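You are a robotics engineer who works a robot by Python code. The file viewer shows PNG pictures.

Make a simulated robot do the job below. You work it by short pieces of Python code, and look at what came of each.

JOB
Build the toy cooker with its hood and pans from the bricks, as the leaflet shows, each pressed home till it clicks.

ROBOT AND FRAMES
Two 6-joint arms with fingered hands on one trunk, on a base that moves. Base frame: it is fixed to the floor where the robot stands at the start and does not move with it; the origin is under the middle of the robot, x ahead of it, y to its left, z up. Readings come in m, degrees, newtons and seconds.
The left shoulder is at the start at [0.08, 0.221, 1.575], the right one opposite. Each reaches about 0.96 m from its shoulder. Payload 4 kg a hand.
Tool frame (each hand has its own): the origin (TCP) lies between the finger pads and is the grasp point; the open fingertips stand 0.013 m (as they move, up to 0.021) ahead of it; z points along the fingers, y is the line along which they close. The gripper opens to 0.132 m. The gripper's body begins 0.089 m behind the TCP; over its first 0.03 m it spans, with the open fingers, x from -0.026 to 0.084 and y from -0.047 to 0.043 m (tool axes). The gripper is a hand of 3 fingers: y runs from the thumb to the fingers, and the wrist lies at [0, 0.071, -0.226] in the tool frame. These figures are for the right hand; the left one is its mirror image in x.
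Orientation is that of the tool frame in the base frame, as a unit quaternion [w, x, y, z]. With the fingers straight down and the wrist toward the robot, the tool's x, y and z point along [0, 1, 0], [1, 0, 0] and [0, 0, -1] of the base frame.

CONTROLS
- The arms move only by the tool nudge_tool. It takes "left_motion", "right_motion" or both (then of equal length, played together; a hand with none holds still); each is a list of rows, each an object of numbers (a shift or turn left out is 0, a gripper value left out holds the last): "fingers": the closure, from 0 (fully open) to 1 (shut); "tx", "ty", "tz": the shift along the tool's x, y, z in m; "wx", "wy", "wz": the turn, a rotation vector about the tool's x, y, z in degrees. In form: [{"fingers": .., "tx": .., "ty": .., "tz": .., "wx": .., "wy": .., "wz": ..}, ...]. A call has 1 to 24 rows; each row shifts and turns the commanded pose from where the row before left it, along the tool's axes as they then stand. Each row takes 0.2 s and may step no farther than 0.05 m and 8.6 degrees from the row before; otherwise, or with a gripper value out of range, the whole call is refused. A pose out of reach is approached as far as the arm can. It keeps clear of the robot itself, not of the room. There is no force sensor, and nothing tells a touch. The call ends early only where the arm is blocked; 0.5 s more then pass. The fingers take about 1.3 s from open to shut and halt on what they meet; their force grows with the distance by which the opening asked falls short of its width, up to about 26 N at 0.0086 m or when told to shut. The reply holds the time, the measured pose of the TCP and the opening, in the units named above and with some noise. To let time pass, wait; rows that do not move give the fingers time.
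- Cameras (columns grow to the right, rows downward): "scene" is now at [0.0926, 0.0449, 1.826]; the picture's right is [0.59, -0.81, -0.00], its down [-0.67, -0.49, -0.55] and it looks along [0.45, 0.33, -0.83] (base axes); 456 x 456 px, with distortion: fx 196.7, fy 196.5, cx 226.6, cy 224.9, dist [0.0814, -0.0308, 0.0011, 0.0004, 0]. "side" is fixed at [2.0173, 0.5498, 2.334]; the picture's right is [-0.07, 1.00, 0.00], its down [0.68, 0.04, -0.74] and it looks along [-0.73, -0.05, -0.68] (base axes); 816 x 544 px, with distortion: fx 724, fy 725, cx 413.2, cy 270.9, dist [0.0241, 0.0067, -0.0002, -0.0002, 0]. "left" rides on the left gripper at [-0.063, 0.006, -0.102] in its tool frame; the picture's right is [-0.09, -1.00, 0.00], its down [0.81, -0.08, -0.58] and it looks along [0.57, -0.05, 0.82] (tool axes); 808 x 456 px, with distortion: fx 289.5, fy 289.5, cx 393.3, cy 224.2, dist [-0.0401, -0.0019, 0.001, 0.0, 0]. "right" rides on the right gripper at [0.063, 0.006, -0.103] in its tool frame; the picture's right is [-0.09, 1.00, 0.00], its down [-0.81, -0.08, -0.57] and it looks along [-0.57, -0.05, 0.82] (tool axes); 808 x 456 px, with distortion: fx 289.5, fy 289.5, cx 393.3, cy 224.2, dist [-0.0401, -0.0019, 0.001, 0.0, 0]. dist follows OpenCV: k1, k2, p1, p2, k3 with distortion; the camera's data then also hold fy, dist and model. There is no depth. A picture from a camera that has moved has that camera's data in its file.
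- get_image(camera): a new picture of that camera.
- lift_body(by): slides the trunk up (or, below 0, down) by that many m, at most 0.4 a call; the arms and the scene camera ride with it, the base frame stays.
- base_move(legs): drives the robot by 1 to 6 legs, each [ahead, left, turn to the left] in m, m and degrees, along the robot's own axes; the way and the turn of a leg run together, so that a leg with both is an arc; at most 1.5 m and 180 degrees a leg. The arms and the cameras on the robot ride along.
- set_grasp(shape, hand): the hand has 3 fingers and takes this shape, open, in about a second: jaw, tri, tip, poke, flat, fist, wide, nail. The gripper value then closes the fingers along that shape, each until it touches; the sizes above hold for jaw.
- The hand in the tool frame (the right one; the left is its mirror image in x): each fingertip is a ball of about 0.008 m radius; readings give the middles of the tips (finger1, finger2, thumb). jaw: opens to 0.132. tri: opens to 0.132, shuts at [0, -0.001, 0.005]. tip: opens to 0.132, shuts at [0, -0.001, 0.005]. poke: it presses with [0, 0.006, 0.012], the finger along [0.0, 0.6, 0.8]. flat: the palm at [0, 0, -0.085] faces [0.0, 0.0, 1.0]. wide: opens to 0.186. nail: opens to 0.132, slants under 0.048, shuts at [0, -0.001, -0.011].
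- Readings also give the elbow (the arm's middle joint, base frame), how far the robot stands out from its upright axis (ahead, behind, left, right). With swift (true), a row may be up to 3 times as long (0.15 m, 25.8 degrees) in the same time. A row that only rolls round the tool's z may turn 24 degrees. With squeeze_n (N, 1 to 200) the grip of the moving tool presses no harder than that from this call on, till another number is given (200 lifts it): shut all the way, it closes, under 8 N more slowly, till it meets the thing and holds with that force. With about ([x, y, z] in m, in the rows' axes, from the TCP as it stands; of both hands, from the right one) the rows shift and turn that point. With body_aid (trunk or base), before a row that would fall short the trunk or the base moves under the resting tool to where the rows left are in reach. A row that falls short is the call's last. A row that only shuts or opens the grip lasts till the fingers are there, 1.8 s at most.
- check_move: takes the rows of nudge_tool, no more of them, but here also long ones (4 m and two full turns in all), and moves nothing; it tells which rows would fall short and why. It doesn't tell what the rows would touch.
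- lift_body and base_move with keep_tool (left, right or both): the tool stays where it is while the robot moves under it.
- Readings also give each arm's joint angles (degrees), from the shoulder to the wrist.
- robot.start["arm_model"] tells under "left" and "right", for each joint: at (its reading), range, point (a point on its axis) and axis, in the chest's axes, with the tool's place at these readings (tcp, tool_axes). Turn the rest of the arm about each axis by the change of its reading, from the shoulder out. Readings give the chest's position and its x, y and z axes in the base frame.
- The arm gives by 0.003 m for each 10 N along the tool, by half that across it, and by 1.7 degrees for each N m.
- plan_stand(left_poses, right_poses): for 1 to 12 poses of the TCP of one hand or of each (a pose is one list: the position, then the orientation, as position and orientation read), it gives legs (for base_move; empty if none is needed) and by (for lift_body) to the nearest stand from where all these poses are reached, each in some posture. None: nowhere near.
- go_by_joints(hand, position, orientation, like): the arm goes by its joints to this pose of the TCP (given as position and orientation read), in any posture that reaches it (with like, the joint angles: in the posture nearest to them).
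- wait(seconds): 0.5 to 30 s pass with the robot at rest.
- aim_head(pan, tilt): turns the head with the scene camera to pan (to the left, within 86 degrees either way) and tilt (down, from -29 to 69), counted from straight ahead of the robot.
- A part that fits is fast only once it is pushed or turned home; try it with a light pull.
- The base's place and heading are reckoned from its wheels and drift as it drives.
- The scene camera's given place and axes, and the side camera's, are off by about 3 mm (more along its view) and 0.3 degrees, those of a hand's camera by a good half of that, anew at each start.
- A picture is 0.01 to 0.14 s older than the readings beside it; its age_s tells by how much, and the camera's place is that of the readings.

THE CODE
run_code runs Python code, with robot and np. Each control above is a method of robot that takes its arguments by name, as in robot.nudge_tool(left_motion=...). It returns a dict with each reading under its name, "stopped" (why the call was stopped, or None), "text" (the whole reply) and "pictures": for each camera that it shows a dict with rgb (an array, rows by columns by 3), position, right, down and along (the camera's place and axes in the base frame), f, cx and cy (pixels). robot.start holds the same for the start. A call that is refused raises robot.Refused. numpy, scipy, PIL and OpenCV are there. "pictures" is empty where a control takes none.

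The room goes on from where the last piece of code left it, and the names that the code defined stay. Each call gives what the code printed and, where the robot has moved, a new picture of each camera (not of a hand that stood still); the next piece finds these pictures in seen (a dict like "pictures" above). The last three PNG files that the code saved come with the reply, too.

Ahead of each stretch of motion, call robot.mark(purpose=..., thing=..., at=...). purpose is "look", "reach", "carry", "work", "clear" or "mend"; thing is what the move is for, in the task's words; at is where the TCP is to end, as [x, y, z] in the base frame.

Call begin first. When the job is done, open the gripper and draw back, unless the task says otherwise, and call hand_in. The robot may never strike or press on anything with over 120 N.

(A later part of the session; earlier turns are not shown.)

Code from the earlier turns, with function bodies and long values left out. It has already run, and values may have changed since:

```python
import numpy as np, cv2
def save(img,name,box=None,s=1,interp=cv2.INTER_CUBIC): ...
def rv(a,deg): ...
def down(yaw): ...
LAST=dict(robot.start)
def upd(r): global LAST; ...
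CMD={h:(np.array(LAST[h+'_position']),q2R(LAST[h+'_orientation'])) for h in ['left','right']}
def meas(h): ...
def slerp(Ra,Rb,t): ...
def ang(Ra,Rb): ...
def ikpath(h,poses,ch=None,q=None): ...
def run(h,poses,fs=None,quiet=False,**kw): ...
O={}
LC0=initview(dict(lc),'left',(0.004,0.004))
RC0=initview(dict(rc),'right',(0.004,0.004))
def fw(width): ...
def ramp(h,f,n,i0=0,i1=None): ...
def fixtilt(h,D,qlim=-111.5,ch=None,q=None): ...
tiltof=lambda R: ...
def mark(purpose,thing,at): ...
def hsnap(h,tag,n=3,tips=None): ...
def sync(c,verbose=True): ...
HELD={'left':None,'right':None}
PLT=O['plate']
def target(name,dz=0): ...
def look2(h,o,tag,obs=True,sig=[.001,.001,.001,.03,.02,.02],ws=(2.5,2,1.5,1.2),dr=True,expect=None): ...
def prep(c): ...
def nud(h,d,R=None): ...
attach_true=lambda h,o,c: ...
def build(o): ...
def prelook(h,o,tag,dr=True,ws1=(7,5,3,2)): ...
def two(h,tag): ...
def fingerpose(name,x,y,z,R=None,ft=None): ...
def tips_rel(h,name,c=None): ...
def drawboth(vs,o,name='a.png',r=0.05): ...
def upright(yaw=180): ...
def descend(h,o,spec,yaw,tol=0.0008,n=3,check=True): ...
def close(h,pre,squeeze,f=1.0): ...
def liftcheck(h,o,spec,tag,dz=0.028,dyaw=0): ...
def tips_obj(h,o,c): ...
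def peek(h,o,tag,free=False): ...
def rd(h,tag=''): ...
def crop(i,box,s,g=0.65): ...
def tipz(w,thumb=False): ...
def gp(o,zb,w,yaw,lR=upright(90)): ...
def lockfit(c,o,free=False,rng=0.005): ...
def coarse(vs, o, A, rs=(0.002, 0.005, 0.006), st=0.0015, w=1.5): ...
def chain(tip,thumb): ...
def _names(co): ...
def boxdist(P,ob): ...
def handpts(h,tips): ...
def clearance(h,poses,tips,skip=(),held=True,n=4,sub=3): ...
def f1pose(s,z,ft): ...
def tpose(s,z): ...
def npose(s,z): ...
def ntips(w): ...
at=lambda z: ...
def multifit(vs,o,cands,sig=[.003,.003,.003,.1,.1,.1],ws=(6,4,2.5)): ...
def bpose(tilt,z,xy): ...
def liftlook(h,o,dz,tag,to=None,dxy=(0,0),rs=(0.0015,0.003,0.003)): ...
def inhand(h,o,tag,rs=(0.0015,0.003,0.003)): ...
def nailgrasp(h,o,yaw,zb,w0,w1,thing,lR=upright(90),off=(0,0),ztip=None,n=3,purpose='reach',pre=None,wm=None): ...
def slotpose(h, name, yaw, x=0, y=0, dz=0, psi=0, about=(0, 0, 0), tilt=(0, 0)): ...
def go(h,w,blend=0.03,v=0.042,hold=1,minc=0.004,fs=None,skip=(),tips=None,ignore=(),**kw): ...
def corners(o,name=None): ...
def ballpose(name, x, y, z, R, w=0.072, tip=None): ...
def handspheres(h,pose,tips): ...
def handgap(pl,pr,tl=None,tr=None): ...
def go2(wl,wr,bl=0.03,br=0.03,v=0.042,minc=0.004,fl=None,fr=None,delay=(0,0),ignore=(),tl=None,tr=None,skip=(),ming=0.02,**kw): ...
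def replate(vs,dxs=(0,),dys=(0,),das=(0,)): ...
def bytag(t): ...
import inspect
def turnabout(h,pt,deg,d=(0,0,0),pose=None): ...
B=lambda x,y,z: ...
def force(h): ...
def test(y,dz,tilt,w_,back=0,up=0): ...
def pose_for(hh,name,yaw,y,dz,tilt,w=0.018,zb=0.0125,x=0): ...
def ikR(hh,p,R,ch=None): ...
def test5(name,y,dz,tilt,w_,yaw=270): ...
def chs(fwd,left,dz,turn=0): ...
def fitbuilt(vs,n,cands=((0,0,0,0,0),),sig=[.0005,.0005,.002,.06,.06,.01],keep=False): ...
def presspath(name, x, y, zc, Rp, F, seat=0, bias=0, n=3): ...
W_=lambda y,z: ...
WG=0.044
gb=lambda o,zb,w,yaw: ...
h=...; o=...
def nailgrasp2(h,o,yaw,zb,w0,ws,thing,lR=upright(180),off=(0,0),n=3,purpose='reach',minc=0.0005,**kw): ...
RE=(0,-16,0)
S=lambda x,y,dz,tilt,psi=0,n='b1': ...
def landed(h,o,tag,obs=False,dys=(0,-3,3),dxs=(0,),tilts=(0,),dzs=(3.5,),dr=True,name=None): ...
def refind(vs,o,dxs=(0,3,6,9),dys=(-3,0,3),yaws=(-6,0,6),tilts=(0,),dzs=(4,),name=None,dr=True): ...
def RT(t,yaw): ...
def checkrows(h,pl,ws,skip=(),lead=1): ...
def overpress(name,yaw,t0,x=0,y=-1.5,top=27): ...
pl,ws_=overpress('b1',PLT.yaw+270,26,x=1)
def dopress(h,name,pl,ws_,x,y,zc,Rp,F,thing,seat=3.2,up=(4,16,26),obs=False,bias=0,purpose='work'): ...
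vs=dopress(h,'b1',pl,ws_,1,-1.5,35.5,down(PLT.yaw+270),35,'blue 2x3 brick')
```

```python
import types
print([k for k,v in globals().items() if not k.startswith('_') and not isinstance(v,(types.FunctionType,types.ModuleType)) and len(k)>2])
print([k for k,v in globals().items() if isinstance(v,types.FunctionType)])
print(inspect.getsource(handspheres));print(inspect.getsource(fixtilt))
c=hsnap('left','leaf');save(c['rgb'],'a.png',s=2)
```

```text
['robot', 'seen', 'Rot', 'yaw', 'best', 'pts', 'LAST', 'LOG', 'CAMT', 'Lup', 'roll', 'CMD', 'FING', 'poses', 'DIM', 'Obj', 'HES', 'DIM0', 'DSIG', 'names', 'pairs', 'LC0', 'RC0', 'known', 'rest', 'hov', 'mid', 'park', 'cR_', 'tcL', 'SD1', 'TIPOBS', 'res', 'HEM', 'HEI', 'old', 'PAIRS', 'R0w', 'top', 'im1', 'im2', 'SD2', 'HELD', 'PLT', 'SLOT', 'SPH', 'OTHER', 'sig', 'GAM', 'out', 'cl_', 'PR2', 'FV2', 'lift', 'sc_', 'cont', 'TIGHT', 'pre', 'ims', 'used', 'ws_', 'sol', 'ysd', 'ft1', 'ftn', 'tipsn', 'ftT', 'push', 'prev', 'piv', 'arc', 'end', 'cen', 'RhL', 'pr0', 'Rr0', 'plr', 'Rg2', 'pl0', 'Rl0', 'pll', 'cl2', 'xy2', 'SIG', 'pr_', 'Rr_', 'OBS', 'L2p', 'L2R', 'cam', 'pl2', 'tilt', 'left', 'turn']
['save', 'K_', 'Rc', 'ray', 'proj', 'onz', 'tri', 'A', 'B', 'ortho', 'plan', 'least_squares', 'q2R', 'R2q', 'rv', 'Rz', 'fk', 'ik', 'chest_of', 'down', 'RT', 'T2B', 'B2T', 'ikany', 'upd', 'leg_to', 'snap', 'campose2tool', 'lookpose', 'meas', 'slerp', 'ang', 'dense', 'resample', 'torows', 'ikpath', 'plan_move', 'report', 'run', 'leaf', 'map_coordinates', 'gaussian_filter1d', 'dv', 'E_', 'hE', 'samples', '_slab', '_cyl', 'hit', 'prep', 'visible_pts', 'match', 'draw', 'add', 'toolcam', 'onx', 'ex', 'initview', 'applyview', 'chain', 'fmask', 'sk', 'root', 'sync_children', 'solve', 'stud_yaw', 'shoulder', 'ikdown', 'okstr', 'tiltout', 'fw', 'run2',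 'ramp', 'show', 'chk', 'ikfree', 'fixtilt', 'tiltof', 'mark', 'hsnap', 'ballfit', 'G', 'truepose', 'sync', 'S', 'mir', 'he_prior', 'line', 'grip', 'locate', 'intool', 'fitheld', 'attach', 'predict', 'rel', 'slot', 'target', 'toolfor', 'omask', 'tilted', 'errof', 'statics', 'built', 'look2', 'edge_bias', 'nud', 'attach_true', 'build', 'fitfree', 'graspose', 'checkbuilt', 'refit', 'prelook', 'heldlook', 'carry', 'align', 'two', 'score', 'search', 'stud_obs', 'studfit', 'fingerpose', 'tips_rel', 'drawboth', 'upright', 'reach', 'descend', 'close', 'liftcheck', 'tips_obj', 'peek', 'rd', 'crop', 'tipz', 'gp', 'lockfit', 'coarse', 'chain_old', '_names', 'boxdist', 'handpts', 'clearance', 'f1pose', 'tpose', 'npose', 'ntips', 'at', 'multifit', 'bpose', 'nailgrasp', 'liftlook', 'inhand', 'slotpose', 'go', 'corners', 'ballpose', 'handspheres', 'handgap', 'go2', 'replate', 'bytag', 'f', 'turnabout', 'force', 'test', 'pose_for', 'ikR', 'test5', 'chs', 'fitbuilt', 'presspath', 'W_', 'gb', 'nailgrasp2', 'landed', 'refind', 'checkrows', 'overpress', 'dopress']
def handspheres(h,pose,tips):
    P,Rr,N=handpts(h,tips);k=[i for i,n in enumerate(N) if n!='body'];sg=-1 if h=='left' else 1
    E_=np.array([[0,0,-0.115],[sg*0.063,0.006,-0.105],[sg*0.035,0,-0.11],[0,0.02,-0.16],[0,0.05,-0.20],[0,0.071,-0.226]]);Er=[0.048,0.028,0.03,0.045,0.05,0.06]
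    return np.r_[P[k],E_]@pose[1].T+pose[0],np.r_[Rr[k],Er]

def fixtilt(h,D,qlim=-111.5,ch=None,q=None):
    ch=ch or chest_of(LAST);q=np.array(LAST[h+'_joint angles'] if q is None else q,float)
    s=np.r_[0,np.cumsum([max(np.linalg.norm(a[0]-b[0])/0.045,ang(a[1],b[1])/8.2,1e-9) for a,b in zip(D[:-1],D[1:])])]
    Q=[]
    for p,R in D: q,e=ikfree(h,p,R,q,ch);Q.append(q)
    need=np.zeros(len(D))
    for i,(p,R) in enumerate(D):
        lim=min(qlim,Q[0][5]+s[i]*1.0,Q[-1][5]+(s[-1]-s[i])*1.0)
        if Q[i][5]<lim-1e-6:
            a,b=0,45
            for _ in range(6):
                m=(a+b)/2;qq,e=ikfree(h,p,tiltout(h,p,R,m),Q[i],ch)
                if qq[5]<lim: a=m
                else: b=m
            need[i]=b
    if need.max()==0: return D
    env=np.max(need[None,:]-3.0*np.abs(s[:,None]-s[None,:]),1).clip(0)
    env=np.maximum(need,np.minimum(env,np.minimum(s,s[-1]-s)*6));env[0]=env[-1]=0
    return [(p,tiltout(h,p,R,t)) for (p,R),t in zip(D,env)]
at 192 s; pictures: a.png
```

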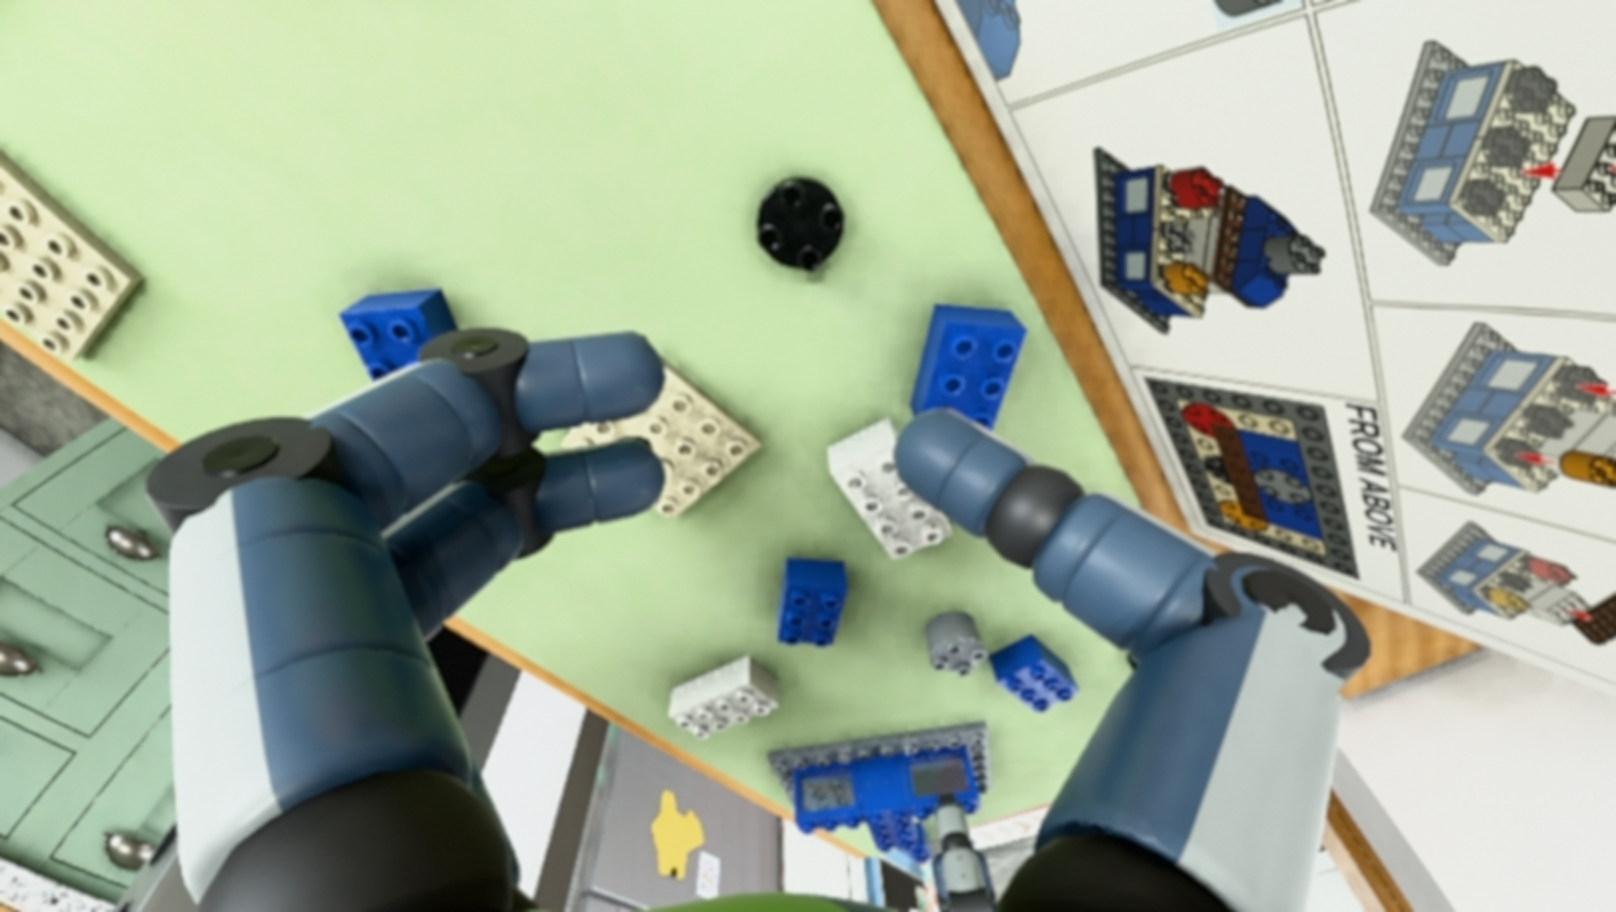

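```python
print(LC0,RC0)
for k in('Lup','Lo','Lu','Lv','La','Lb','Ln','L0'):
    print(k,globals().get(k))
```

```text
{'position': array([0.4481, 0.5306, 1.0873]), 'right': array([-0.9956, -0.0928,  0.0082]), 'down': array([-0.0712,  0.8144,  0.5759]), 'along': array([-0.0602,  0.5728, -0.8175]), 'f': 289.5, 'cx': 393.3, 'cy': 224.2, 'fy': 289.5, 'dist': array([-0.0401, -0.0019,  0.001 ,  0.    ,  0.    ]), 'model': 'radial', 'age_s': 0.025, 'rgb': array([[[223, 252, 193],
        [224, 251, 194],
        [234, 255, 205],
        ...,
        [133, 162, 134],
        [135, 163, 135],
        [135, 162, 135]],

       [[223, 253, 193],
        [223, 252, 194],
        [230, 253, 200],
        ...,
        [136, 163, 136],
        [135, 163, 136],
        [134, 162, 134]],

       [[224, 254, 194],
        [224, 253, 194],
        [226, 252, 196],
        ...,
        [134, 161, 134],
        [135, 163, 135],
        [136, 164, 135]],

       ...,

       [[191, 207, 212],
        [194, 209, 215],
        [198, 214, 219],
        ...,
        [242, 246, 242],
        [234, 237, 233],
        [227, 230, 226]],

       [[185, 200, 205],
        [189, 204, 209],
        [194, 209, 214],
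        ...,
        [227, 230, 225],
        [218, 220, 215],
        [212, 214, 209]],

       [[183, 197, 203],
        [187, 202, 207],
        [188, 204, 208],
        ...,
        [207, 209, 203],
        [205, 207, 201],
        [206, 208, 202]]], shape=(456, 808, 3), dtype=uint8), 'cam': 'left', 'p0': array([0.4488, 0.5316, 1.0868]), 'R0': array([[-0.9958, -0.0739, -0.0547],
       [-0.092 ,  0.8152,  0.5719],
       [ 0.0023,  0.5745, -0.8185]]), 'dl': array([ 0.0004, -0.0009, -0.0018, -0.0009, -0.0003,  0.0014]), 'sig': array([0.004, 0.004, 0.004, 0.004, 0.004, 0.004]), 'tag': 'l0', 'mask': array([[False, False, False, ..., False, False, False],
       [False, False, False, ..., False, False, False],
       [False, False, False, ..., False, False, False],
       ...,
       [False, False, False, ..., False, False, False],
       [False, False, False, ..., False, False, False],
       [False, False, False, ..., False, False, False]], shape=(456, 808)), 'f32': array([[[223., 252., 193.],
        [224., 251., 194.],
        [234., 255., 205.],
        ...,
        [133., 162., 134.],
        [135., 163., 135.],
        [135., 162., 135.]],

       [[223., 253., 193.],
        [223., 252., 194.],
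        [230., 253., 200.],
        ...,
        [136., 163., 136.],
        [135., 163., 136.],
        [134., 162., 134.]],

       [[224., 254., 194.],
        [224., 253., 194.],
        [226., 252., 196.],
        ...,
        [134., 161., 134.],
        [135., 163., 135.],
        [136., 164., 135.]],

       ...,

       [[191., 207., 212.],
        [194., 209., 215.],
        [198., 214., 219.],
        ...,
        [242., 246., 242.],
        [234., 237., 233.],
        [227., 230., 226.]],

       [[185., 200., 205.],
        [189., 204., 209.],
        [194., 209., 214.],
        ...,
        [227., 230., 225.],
        [218., 220., 215.],
        [212., 214., 209.]],

       [[183., 197., 203.],
        [187., 202., 207.],
        [188., 204., 208.],
        ...,
        [207., 209., 203.],
        [205., 207., 201.],
        [206., 208., 202.]]], shape=(456, 808, 3), dtype=float32), 'objs': [<Obj object at 0x7f77d163cad0>, <Obj object at 0x7f77d1622210>, <Obj object at 0x7f77d1622990>, <Obj object at 0x7f77d13e0510>, <Obj object at 0x7f77d13e03e0>, <Obj object at 0x7f77d1626e70>, <Obj object at 0x7f77d13f0380>, <Obj object at 0x7f77d13f0490>, <Obj object at 0x7f77d13da250>, <Obj object at 0x7f77d13da350>, <Obj object at 0x7f77d16db110>, <Obj object at 0x7f77d16db200>, <Obj object at 0x7f77d16435b0>, <Obj object at 0x7f77d1643a10>, <Obj object at 0x7f77d16c2340>, <Obj object at 0x7f77d16ba690>, <Obj object at 0x7f77d13f4940>, <Obj object at 0x7f77d13f49f0>, <Obj object at 0x7f77d1686990>, <Obj object at 0x7f77d16867b0>, <Obj object at 0x7f77d13dc170>, <Obj object at 0x7f77d13dc200>], 'lin': array([[[200.3165, 249.6254, 154.444 ],
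        [201.9363, 247.8452, 155.8874],
        [218.4522, 255.    , 172.1571],
        ...,
        [ 79.0134, 112.6925,  80.086 ],
        [ 81.165 , 113.9477,  81.165 ],
        [ 81.165 , 112.6925,  81.165 ]],

       [[200.3165, 251.4113, 154.444 ],
        [200.3165, 249.6254, 155.8874],
        [211.7766, 251.4113, 164.6728],
        ...,
        [ 82.2504, 113.9477,  82.2504],
        [ 81.165 , 113.9477,  82.2504],
        [ 80.086 , 112.6925,  80.086 ]],

       [[201.9363, 253.2028, 155.8874],
        [201.9363, 251.4113, 155.8874],
        [205.1933, 249.6254, 158.7921],
        ...,
        [ 80.086 , 111.4434,  80.086 ],
        [ 81.165 , 113.9477,  81.165 ],
        [ 82.2504, 115.2091,  81.165 ]],

       ...,

       [[151.5751, 175.1921, 182.8826],
        [155.8874, 178.2507, 187.5673],
        [161.7206, 185.9999, 193.8953],
        ...,
        [232.0788, 239.0293, 232.0788],
        [218.4522, 223.5192, 216.7747],
        [206.8304, 211.7766, 205.1933]],

       [[143.1123, 164.6728, 172.1571],
        [148.7302, 170.6484, 178.2507],
        [155.8874, 178.2507, 185.9999],
        ...,
        [206.8304, 211.7766, 203.5619],
        [192.3046, 195.4919, 187.5673],
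        [182.8826, 185.9999, 178.2507]],

       [[140.3395, 160.2533, 169.1456],
        [145.9092, 167.6488, 175.1921],
        [147.3167, 170.6484, 176.7184],
        ...,
        [175.1921, 178.2507, 169.1456],
        [172.1571, 175.1921, 166.1578],
        [173.6716, 176.7184, 167.6488]]], shape=(456, 808, 3), dtype=float32), 'fg': 'both'} {'position': array([0.5737, 0.0789, 1.0894]), 'right': array([ 0.996 , -0.0895,  0.0024]), 'down': array([-0.0745, -0.814 ,  0.576 ]), 'along': array([-0.0496, -0.5739, -0.8174]), 'f': 289.5, 'cx': 393.3, 'cy': 224.2, 'fy': 289.5, 'dist': array([-0.0401, -0.0019,  0.001 ,  0.    ,  0.    ]), 'model': 'radial', 'age_s': 0.021, 'rgb': array([[[ 67,  84,  60],
        [ 75,  92,  68],
        [ 80,  97,  73],
        ...,
        [184, 204, 153],
        [184, 204, 153],
        [183, 202, 151]],

       [[ 62,  79,  55],
        [ 72,  89,  66],
        [ 78,  95,  72],
        ...,
        [185, 205, 153],
        [183, 203, 152],
        [184, 203, 152]],

       [[ 58,  75,  51],
        [ 67,  84,  61],
        [ 74,  91,  69],
        ...,
        [185, 205, 152],
        [184, 204, 152],
        [184, 204, 152]],

       ...,

       [[ 87,  80,  70],
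        [ 88,  80,  70],
        [ 88,  80,  70],
        ...,
        [107,  65,   9],
        [106,  65,   8],
        [108,  66,  10]],

       [[ 88,  81,  70],
        [ 89,  81,  70],
        [ 89,  81,  70],
        ...,
        [110,  67,  10],
        [111,  69,  11],
        [110,  68,  11]],

       [[ 87,  81,  69],
        [ 88,  81,  70],
        [ 87,  80,  69],
        ...,
        [113,  69,  13],
        [113,  70,  12],
        [114,  72,  13]]], shape=(456, 808, 3), dtype=uint8), 'cam': 'right', 'p0': array([0.5729, 0.0779, 1.0881]), 'R0': array([[ 0.9958, -0.0742, -0.0542],
       [-0.0918, -0.814 , -0.5736],
       [-0.0016,  0.5762, -0.8173]]), 'dl': array([0., 0., 0., 0., 0., 0.]), 'sig': array([0.004, 0.004, 0.004, 0.004, 0.004, 0.004]), 'tag': 'r0', 'mask': array([[False, False, False, ..., False, False, False],
       [False, False, False, ..., False, False, False],
       [False, False, False, ..., False, False, False],
       ...,
       [False, False, False, ..., False, False, False],
       [False, False, False, ..., False, False, False],
       [False, False, False, ..., False, False, False]], shape=(456, 808))}
Lup [0.4904 0.1028 0.8654]
Lo None
Lu None
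Lv None
La None
Lb None
Ln [-0.847  -0.1776  0.5011]
L0 None
at 192 s; pictures: none, as the robot has not moved
```

```python
src=inspect.getsource(clearance).replace("for nm,d in [('mat',W[:,2]-DIM['mat']-Rr)]","for nm,d in [('mat',W[:,2]-DIM['mat']-Rr),('leaf',np.where((W[:,1]>0.30)&(W[:,1]<0.82),(W-[0.866,0.33,0.888])@Ln-Rr,1))]")
exec(src);CLEAR_SRC=src
# the brick lying at b3's place on the mat goes to slot b2 (all four are alike): swap the names
def swap(a,b):
    A_,B_=O[a],O[b];A_.name,B_.name=b,a;O[a],O[b]=B_,A_
swap('b2','b3');o=O['b2'];print(o.p,o.yaw)
hv=gb(o,0.042+0.04,WG,328)
mark('reach','blue 2x3 brick',hv[0]-[0,0,0.04])
ok=go(h,[(CMD[h][0]+[0,0.03,0.02],slerp(CMD[h][1],hv[1],0.1)),(hv[0]+[0,-0.04,0.02],slerp(CMD[h][1],hv[1],0.85)),hv],blend=0.04,hold=0,fs=lambda n:ramp(h,fw(WG),n,2),tips=ntips(0.06))
if ok:
    r=upd(robot.lift_body(by=-0.04));print(r['stopped'],LAST['chest position'])
    for k in CMD: CMD[k]=(CMD[k][0]+[0,0,-0.04],CMD[k][1]);rd(k)
    c=prelook(h,o,'b2 pre')
```

```text
[0.6618 0.3852 0.8913] 58.29406051872069
right 10 rows; max err 0.0000 q4 min 50 q6 min -100.0 q7 [109.  65.] bad rows [] z min 0.962
clear mm: win2 27.5 f0.0.00@0.0 | L2 28.7 f0.0.00@0.0 | b1 45.7 f0.0.00@0.0 | b2 46.8 f0.0.00@9.0
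right t=194.2 pos [0.6608 0.3875 0.9624] err mm [-1.   2.3  0. ] rot err [-0.17  0.3   0.37] grip 0.0421 q [-21.8, 31.1, 0.0, 51.3, 36.3, -99.7, 65.9] chest z 1.575 stopped None
None [0.1337, 0.2398, 1.5353]
 t 195.40 w 43.1 err(tool) [-1.   1.2  0.3] z above mat 78.4 [[-11.7, 29.5, -10.0], [11.6, 29.9, -10.9], [0.2, -31.7, -11.5]]
 t 195.40 w 43.5 err(tool) [ 1.6 -2.2 -0.5] z above mat 31.6 [[12.4, 29.9, -9.9], [-11.3, 30.0, -10.2], [0.1, -30.4, -11.8]]
b2 pre/b2:236/242 0.23 |
b2 [0.6619 0.3851 0.8913] yaw 58.18 moved mm [ 0.1 -0.1  0. ] deg -0.1 dl [ 0.2  0.4  0.2 -3.  -1.3  1.3]
true-cmd mm [-1.67  1.86 -0.11] deg [-0.23  0.43  0.2 ] | true-meas [-0.69 -0.68 -0.64]
at 195 s; pictures: scene, right, left, side, a.png
```

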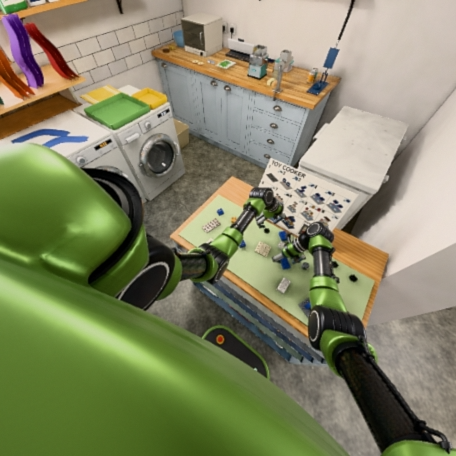

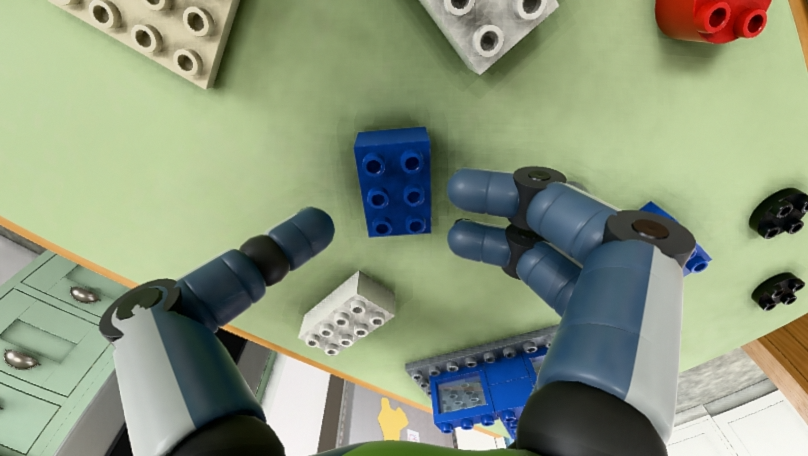

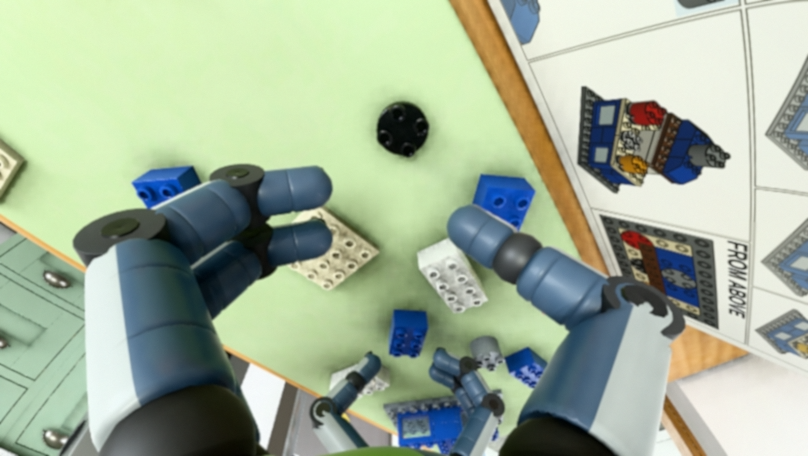

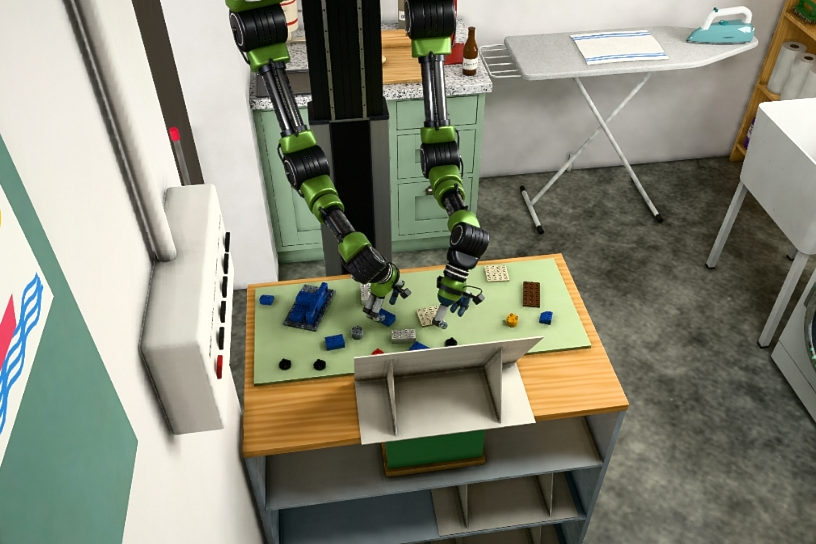

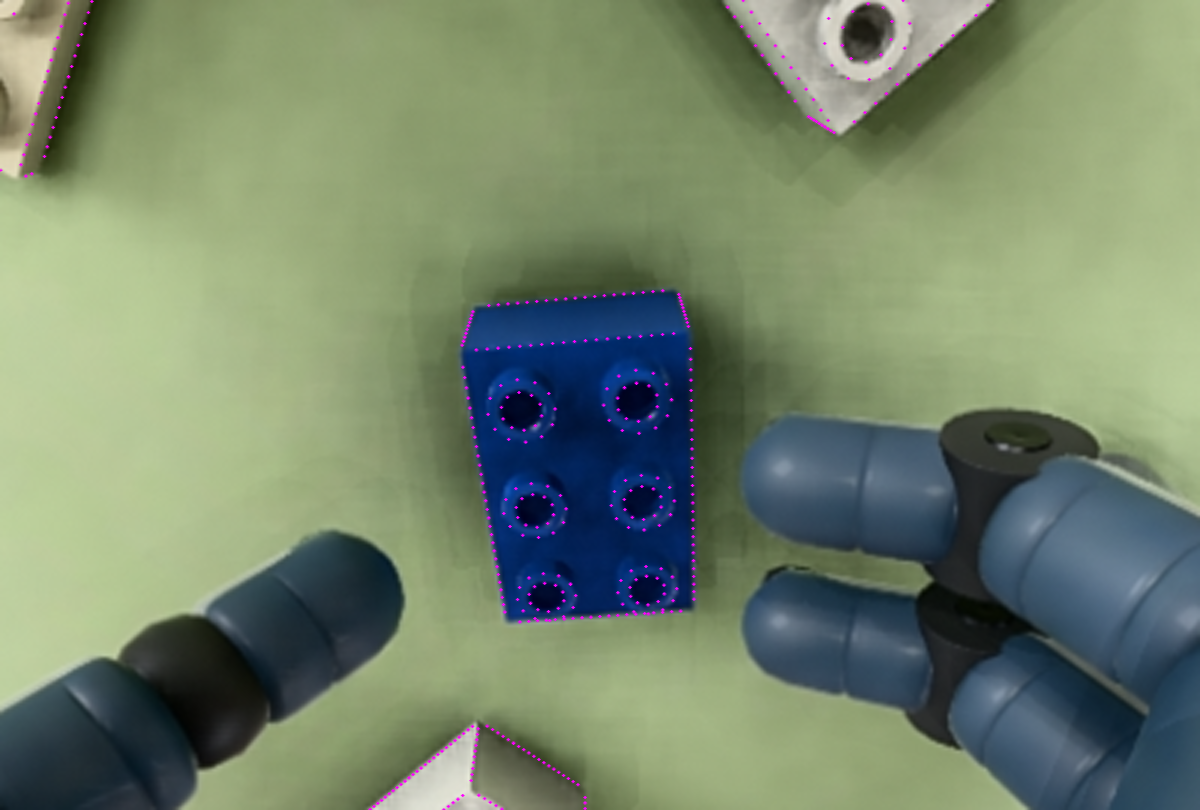

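```python
nailgrasp2(h,o,328,0.0122,WG,[0.033,0.022],'blue 2x3 brick')
c=liftlook(h,o,0.03,'b2 lift',('blue 2x3 brick',target('b2')[0]+[0,0,0.005]),rs=(0.0015,0.003,0.0045))
```

```text
clear mm: mat 3.1 T0.0.00@2.0 | grey 11.6 f1.0.25@2.0 | wh2 25.5 f0.0.75@1.0
closed t 198.20 w 23.1 err(tool) [-0.9  0.5 -1.6] z above mat 2.5 [[12.2, 17.8, -11.1], [-11.8, 19.7, -11.6], [0.1, -18.5, -13.7]]
lifted t 199.30 w 23.1 err(tool) [ 0.5  0.6 -1.3] z above mat 32.2 [[12.5, 19.3, -10.7], [-11.8, 19.7, -11.6], [-0.4, -19.7, -13.3]]
b2 lift/b2:180/183 0.19 |
b2 in tool mm [-0.45 -1.09  0.12] z-axis tilt [0.04 5.89] yaw -0.00
score 0.86 above mat 30.9
tips in brick frame [array([ 12.9, -19.2,  12.9]), array([-11.4, -19.5,  13.8]), array([ 0. , 19.9, 11.4])] tool-cmd [0. 0. 0.]
at 199 s; pictures: scene, right, side, a.png
```

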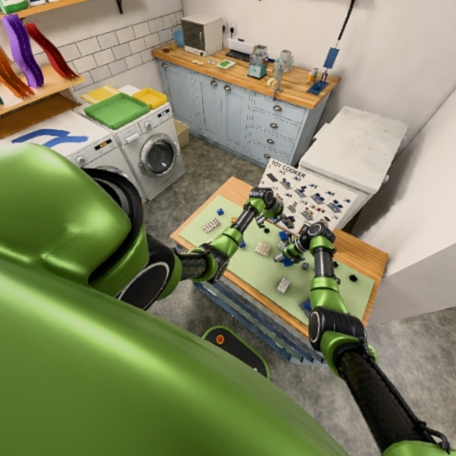

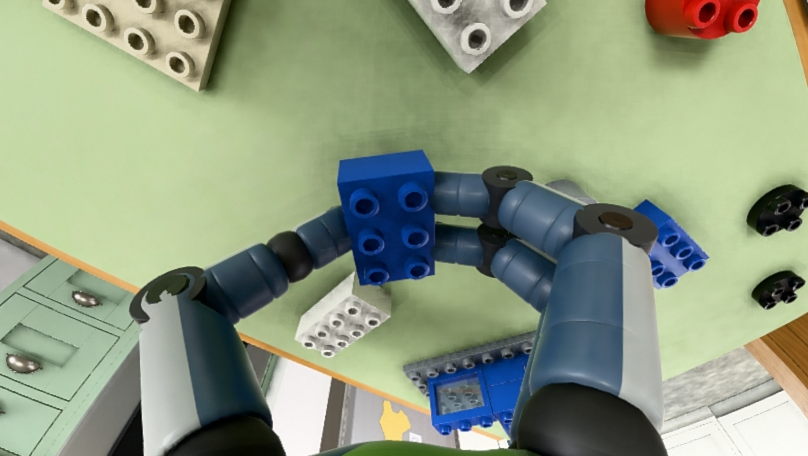

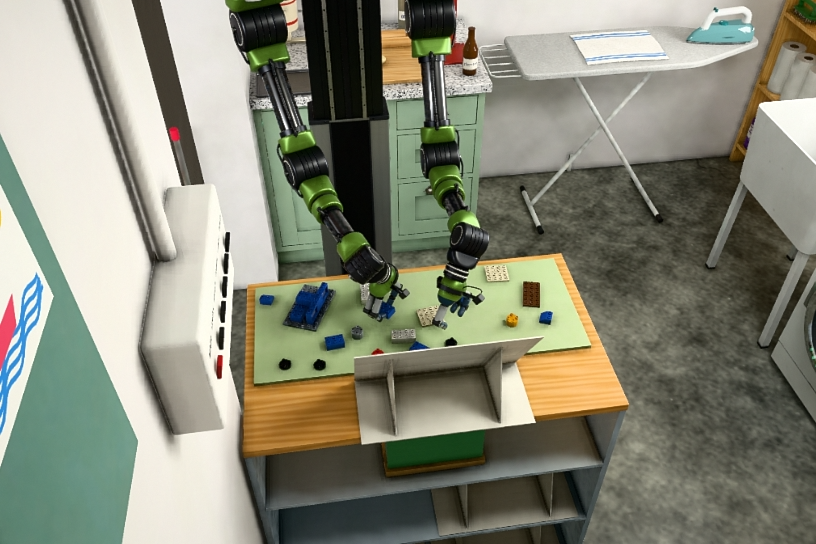

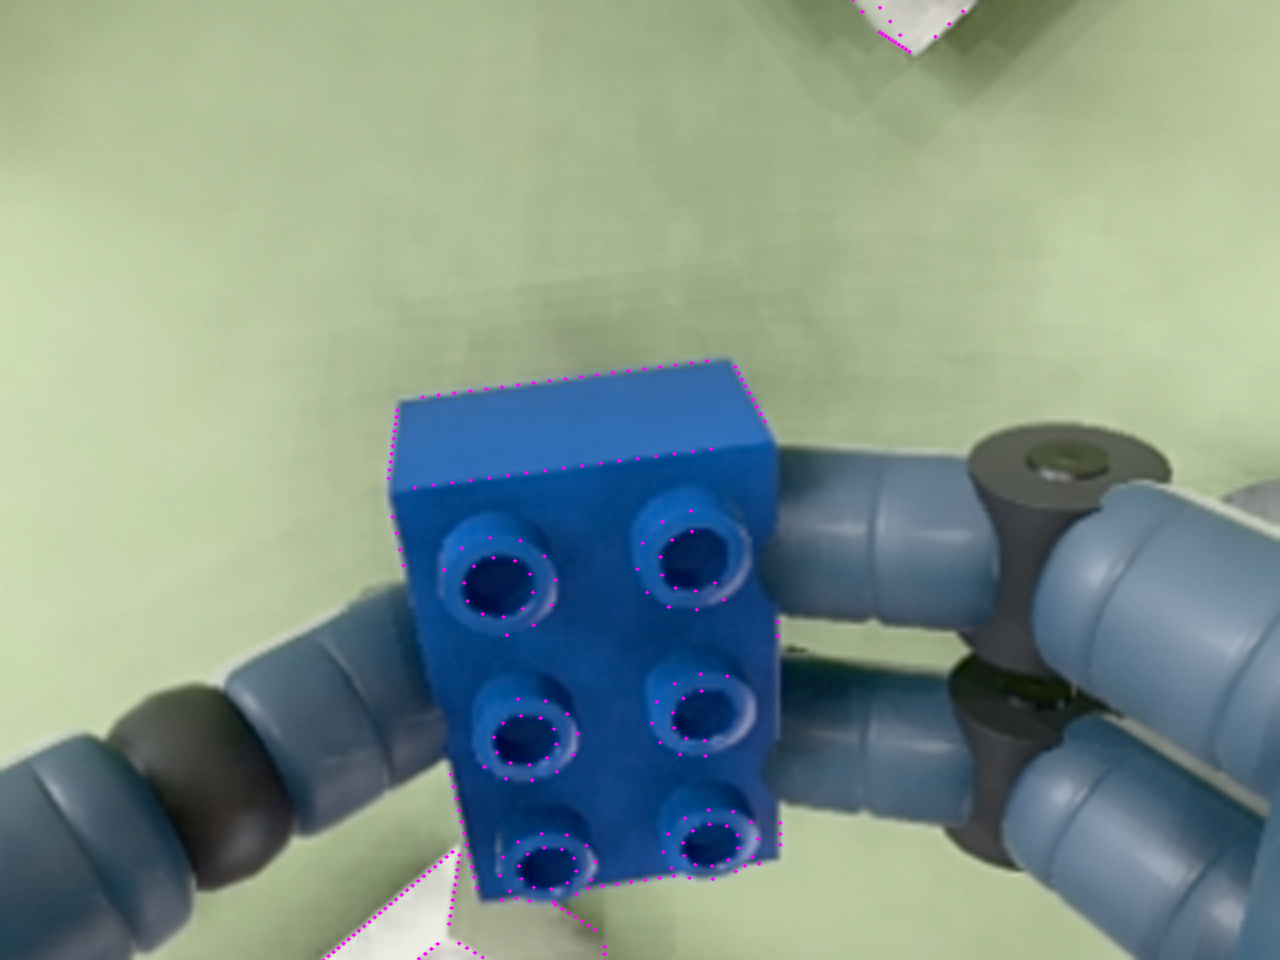

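```python
YR=PLT.yaw+270
S=lambda x,y,dz,tilt,psi=0,n='b2':slotpose(h,n,YR,x,y,dz,psi,RE,(tilt,0))
TB=30.5
print(tiltof(S(0,0,4,TB)[1]) if False else ang(S(0,0,4,TB)[1],down(YR)));clearance(h,[S(0,0,3.6,TB)],LAST[h+'_fingertips'])
mark('carry','blue 2x3 brick',S(0,0,4,TB)[0])
ok=go(h,[S(15,150,56,10,45),S(-8,10,58,24,5),S(-6,-10,35,TB),S(-3.5,-3,10,TB)],blend=0.025,v=0.035,minc=0.002)
if ok: vs=look2(h,o,'b2 hover',obs=False);corners(o);tips_rel(h,'b2',vs[0]);rd(h)
```

```text
24.60392696334532
clear mm: plate -0.5 held@0.0 | L2 0.1 held@0.0 | L1 0.1 held@0.0 | win1 4.8 T0.0.75@0.0
right 12 rows; max err 0.0000 q4 min 58 q6 min -100.9 q7 [71. 87.] bad rows [] z min 0.915
clear mm: L2 3.6 held@10.0 | L1 3.6 held@10.0 | plate 5.9 held@10.0 | win1 10.3 T0.0.75@10.0
right t=201.9 pos [0.5829 0.1594 0.9176] err mm [-0.2  0.5  2.2] rot err [ 0.09 -0.27 -0.09] grip 0.0231 q [18.9, -12.0, 0.0, 97.0, 65.1, -83.6, 87.1] chest z 1.5349 stopped None
b2 hover/b2:167/170 0.22 | b2 hover/plate:131/138 0.42 |
ERR (array([-3.26, -5.24, 18.44]), array([30.74, -0.18,  0.03])) sd [0.25 0.22 0.27] | plate [0.6296 0.1722 0.8913] -11.27 | tool-cmd (plate axes) [-0.07 -0.08  0.25] in tool [-0.17 -1.03  0.01]
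corners [[-27.12, -18.88, 10.25], [20.64, -18.9, 10.4], [-27.16, 8.42, 26.48], [20.6, 8.4, 26.63], [-27.18, -28.69, 26.75], [20.58, -28.71, 26.9], [-27.22, -1.4, 42.98], [20.54, -1.42, 43.13]]
tips rel slot [array([  9.3, -28.2,  19.7]), array([-15. , -28.9,  20.3]), array([-3.5,  6.1, 38.3])]
 t 201.90 w 23.1 err(tool) [-0.3 -1.3 -1.8] z above mat 26.3 [[12.5, 19.3, -10.7], [-11.8, 19.7, -11.6], [-0.4, -19.7, -13.3]]
at 202 s; pictures: scene, right, side, a.png
```

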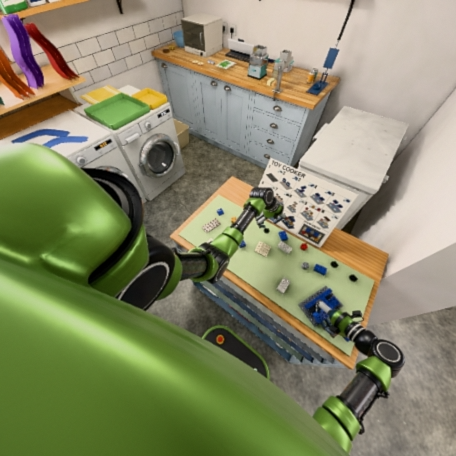

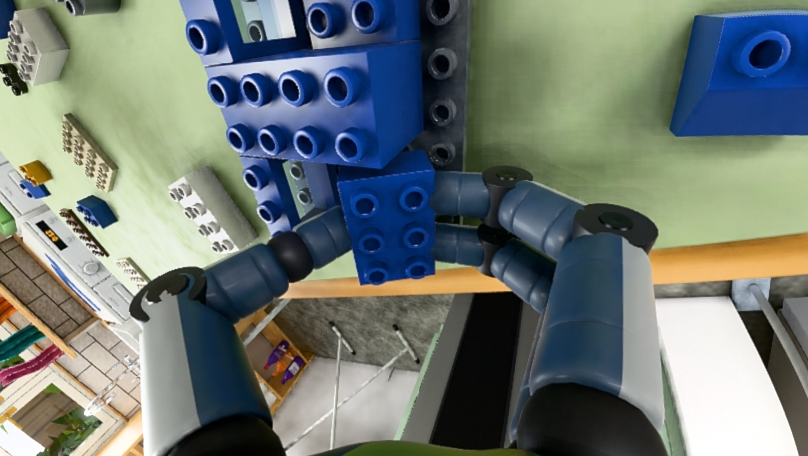

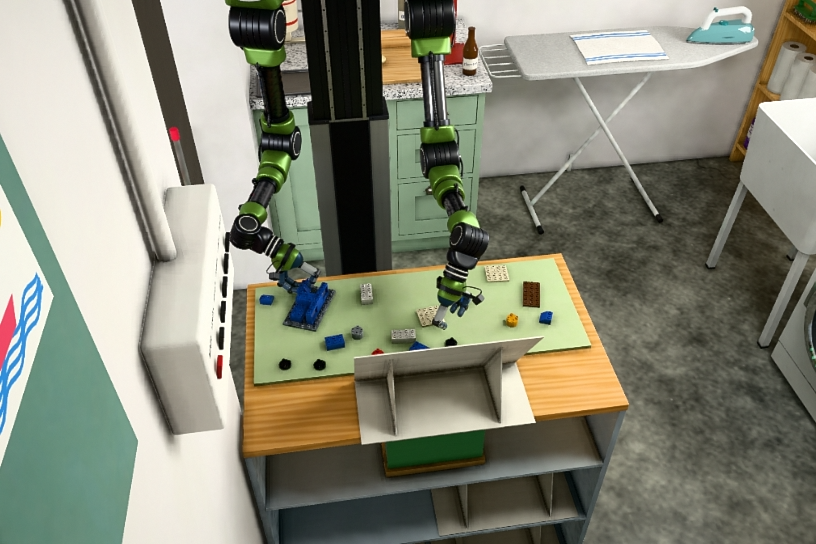

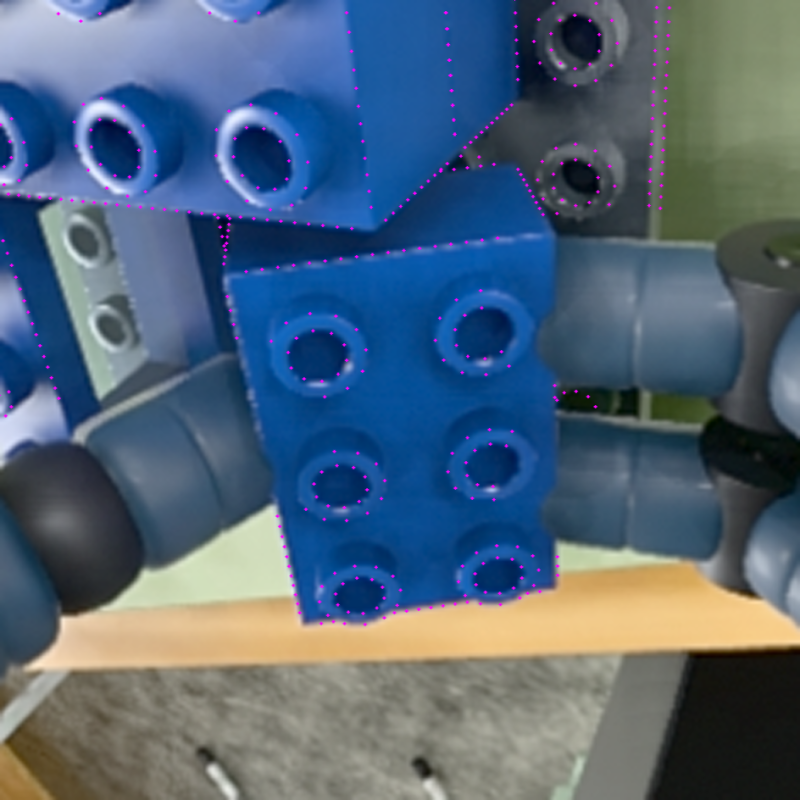

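```python
CANDS=[(0,0,0,0,0),(0,3.2,0,0,0),(0,1.6,5,0,0),(0,1.6,-5,0,0),(0,1.6,0,4,0),(0,1.6,0,-4,0)]
fitbuilt(vs,'b1',CANDS,sig=[.0002,.0002,.003,.06,.06,.004])
attach_true(h,o,vs[0]);sync(vs[0])
pl=[S(-1.0,-1,7,TB),S(-0.1,0,5,TB),S(-0.05,0.2,3.6,TB)]
clearance(h,pl,LAST[h+'_fingertips'])
p_,R_=pl[-1]
for w_,up,bk in((0.029,1,0),(0.035,2.8,0),(0.040,4.8,0.4)):
    clearance(h,[(p_+PLT.R@np.array([0,-bk,up])/1000,R_)],ntips(w_),held=False)
run(h,pl);vs=look2(h,o,'b2 low',obs=False);corners(o);tips_rel(h,'b2',vs[0]);rd(h)
```

```text
cand (0, 0, 0, 0, 0) (array([-0.01,  0.  , -0.3 ]), array([-0.47, -0.18, -0.01])) score 0.61
  cand (0, 3.2, 0, 0, 0) (array([0.03, 0.01, 1.08]), array([-2.07,  0.99,  0.06])) score 0.60
  cand (0, 1.6, 5, 0, 0) (array([ 0.03,  0.  , -0.34]), array([1.46, 0.86, 0.05])) score 0.76
  cand (0, 1.6, -5, 0, 0) (array([-0.03,  0.02,  0.78]), array([-4.3 ,  1.14,  0.04])) score 0.60
  cand (0, 1.6, 0, 4, 0) (array([0.03, 0.  , 0.05]), array([-1.12,  3.4 , -0.  ])) score 0.24
  cand (0, 1.6, 0, -4, 0) (array([-0.04, -0.  ,  1.22]), array([-0.25, -3.84,  0.01])) score 0.63
best b1 (array([ 0.03,  0.  , -0.34]), array([1.46, 0.86, 0.05]))
true-cmd mm [-0.08 -0.07  0.25] deg [ 0.08 -0.28 -0.06] | true-meas [ 0.13 -0.57 -1.91]
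clear mm: plate -0.5 held@2.0 | L2 0.2 held@2.0 | L1 0.2 held@2.0 | win1 4.4 T0.0.75@2.0
clear mm: plate 1.0 f0.0.00@0.0 | win1 1.5 T0.0.75@0.0 | L1 8.9 f0.0.00@0.0 | L2 9.9 f0.0.00@0.0
clear mm: win1 1.2 T0.0.75@0.0 | plate 1.5 f0.0.00@0.0 | mat 10.7 f0.0.75@0.0 | L1 11.0 f0.0.00@0.0
clear mm: win1 2.3 T0.0.50@0.0 | plate 2.6 f0.0.00@0.0 | mat 11.7 f0.0.75@0.0 | L1 13.2 f0.0.00@0.0
right t=202.8 pos [0.5868 0.1614 0.9101] err mm [-0.   0.   1.1] rot err [ 0.09 -0.31 -0.08] grip 0.0231 q [18.2, -11.2, 0.0, 95.1, 65.2, -82.5, 86.2] chest z 1.5349 stopped None
b2 low/b2:146/149 0.22 | b2 low/plate:126/128 0.36 |
ERR (array([ 0.11, -1.79, 10.94]), array([30.77, -0.24, -0.03])) sd [0.31 0.26 0.32] | plate [0.6296 0.1721 0.8913] -11.23 | tool-cmd (plate axes) [ 0.17  0.09 -0.73] in tool [-0.21 -1.04  0.07]
corners [[-23.76, -15.4, 2.73], [24.0, -15.47, 2.91], [-23.78, 11.9, 18.97], [23.98, 11.82, 19.16], [-23.84, -25.22, 19.22], [23.92, -25.29, 19.41], [-23.86, 2.07, 35.47], [23.9, 2.0, 35.66]]
tips rel slot [array([ 12.7, -24.8,  12.3]), array([-11.6, -25.4,  12.8]), array([-0.2,  9.6, 30.9])]
 t 202.80 w 23.1 err(tool) [-0.  -0.5 -1. ] z above mat 18.8 [[12.5, 19.3, -10.7], [-11.8, 19.7, -11.6], [-0.4, -19.7, -13.3]]
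at 203 s; pictures: scene, right, side, a.png
```

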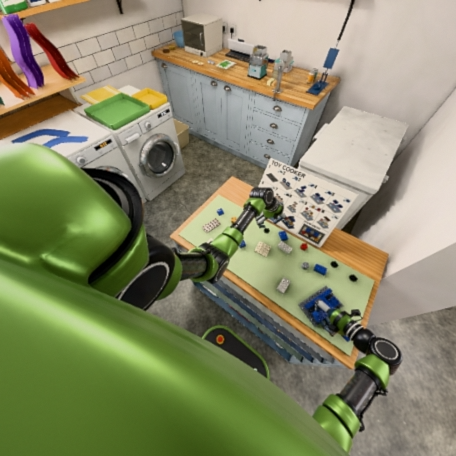

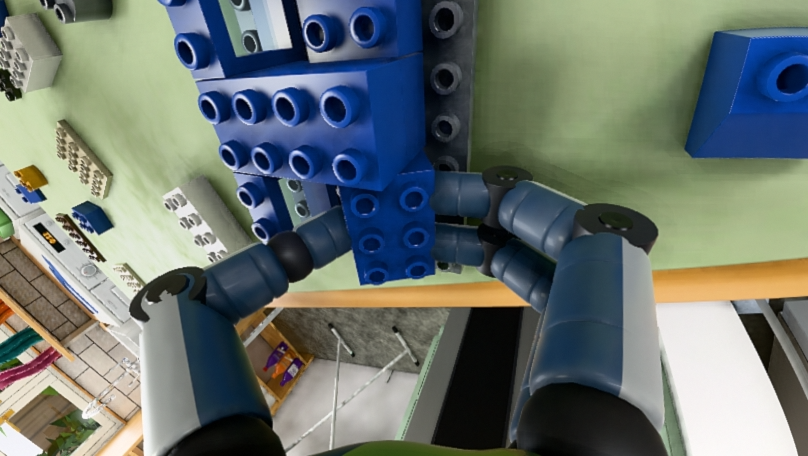

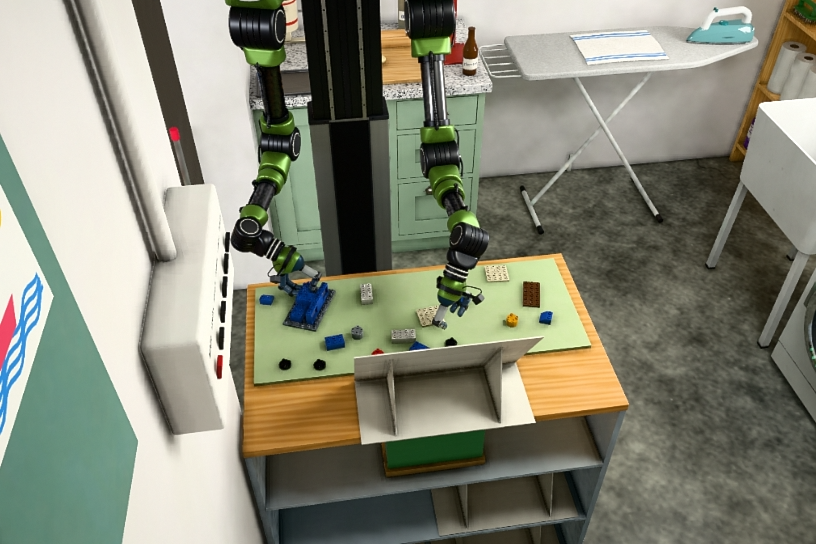

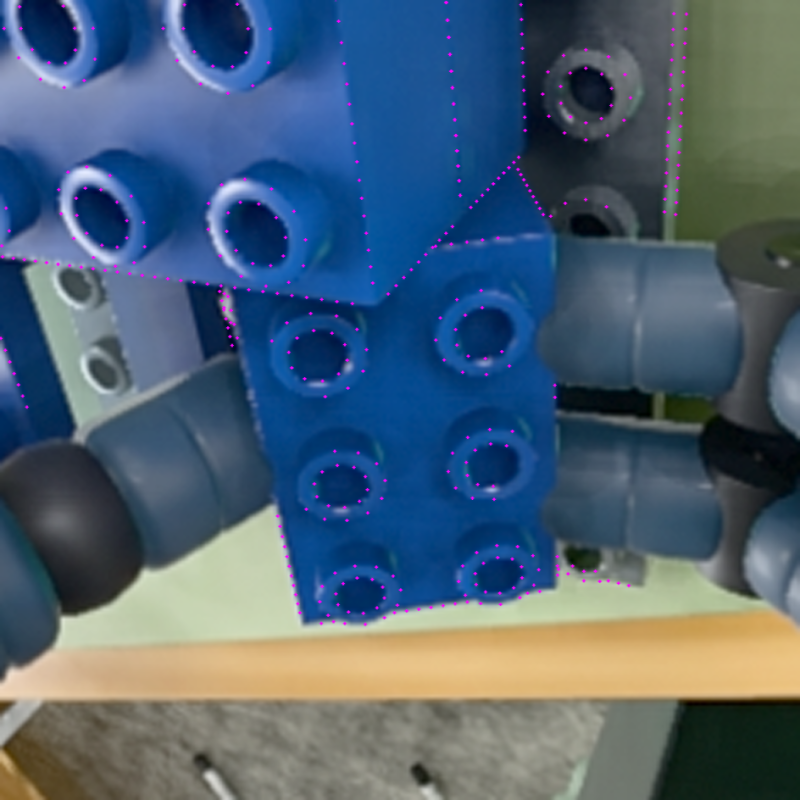

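```python
attach_true(h,o,vs[0]);sync(vs[0])
pl=[nud(h,(-0.1,0,0.3)),nud(h,(-0.1,0,1.6)),nud(h,(-0.1,-0.2,3.5)),nud(h,(-0.1,-0.6,5.2))]
mark('clear','blue 2x3 brick',pl[-1][0]);run(h,pl,[None,fw(0.029),fw(0.035),fw(0.039)]);rd(h)
HELD[h]=None;o.state='loose';o.parent=None;o.p,o.R=target('b2',0.004)
vs=[hsnap(h,'b2 landed')];replate(vs);refind(vs,o,dxs=(0,-2),dys=(-4,-2,0,2),yaws=(0,),tilts=(0,6));tips_rel(h,'b2',vs[0])
```

```text
true-cmd mm [ 0.18  0.06 -0.73] deg [ 0.09 -0.3  -0.02] | true-meas [ 0.19  0.03 -1.86]
right t=204.1 pos [0.5887 0.1611 0.9134] err mm [ 1.9  0.2 -0. ] rot err [-0.01 -0.   -0.06] grip 0.0377 q [18.4, -11.3, 0.0, 95.9, 65.1, -83.0, 86.9] chest z 1.5349 stopped None
 t 204.10 w 37.7 err(tool) [ 1.8 -0.5  0.3] z above mat 22.1 [[12.2, 26.5, -9.6], [-13.3, 28.3, -10.3], [0.2, -28.2, -11.5]]
search plate 0.74 [0.6295 0.1722 0.8913] -11.3
plate [0.6296 0.1721 0.8913] -11.3 score 0.72
b2 landed/b2:214/217 0.41 |
b2 landed/b2:214/218 0.25 |
ERR b2 (array([ 0.46, -0.1 ,  4.76]), array([14.62, -0.25, -0.15])) sd [0.32 0.26 0.34] plate [0.6296 0.1721 0.8913] -11.29
score 0.73
corners [[-23.45, -15.4, 0.65], [24.31, -15.54, 0.84], [-23.39, 15.33, 8.67], [24.37, 15.19, 8.86], [-23.54, -20.24, 19.23], [24.22, -20.39, 19.42], [-23.48, 10.49, 27.25], [24.28, 10.34, 27.44]]
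tips rel slot [array([ 12.8, -32. ,  12.8]), array([-12.7, -33.8,  12.6]), array([ 0.9, 17. , 37.3])]
at 204 s; pictures: scene, right, side, a.png
```

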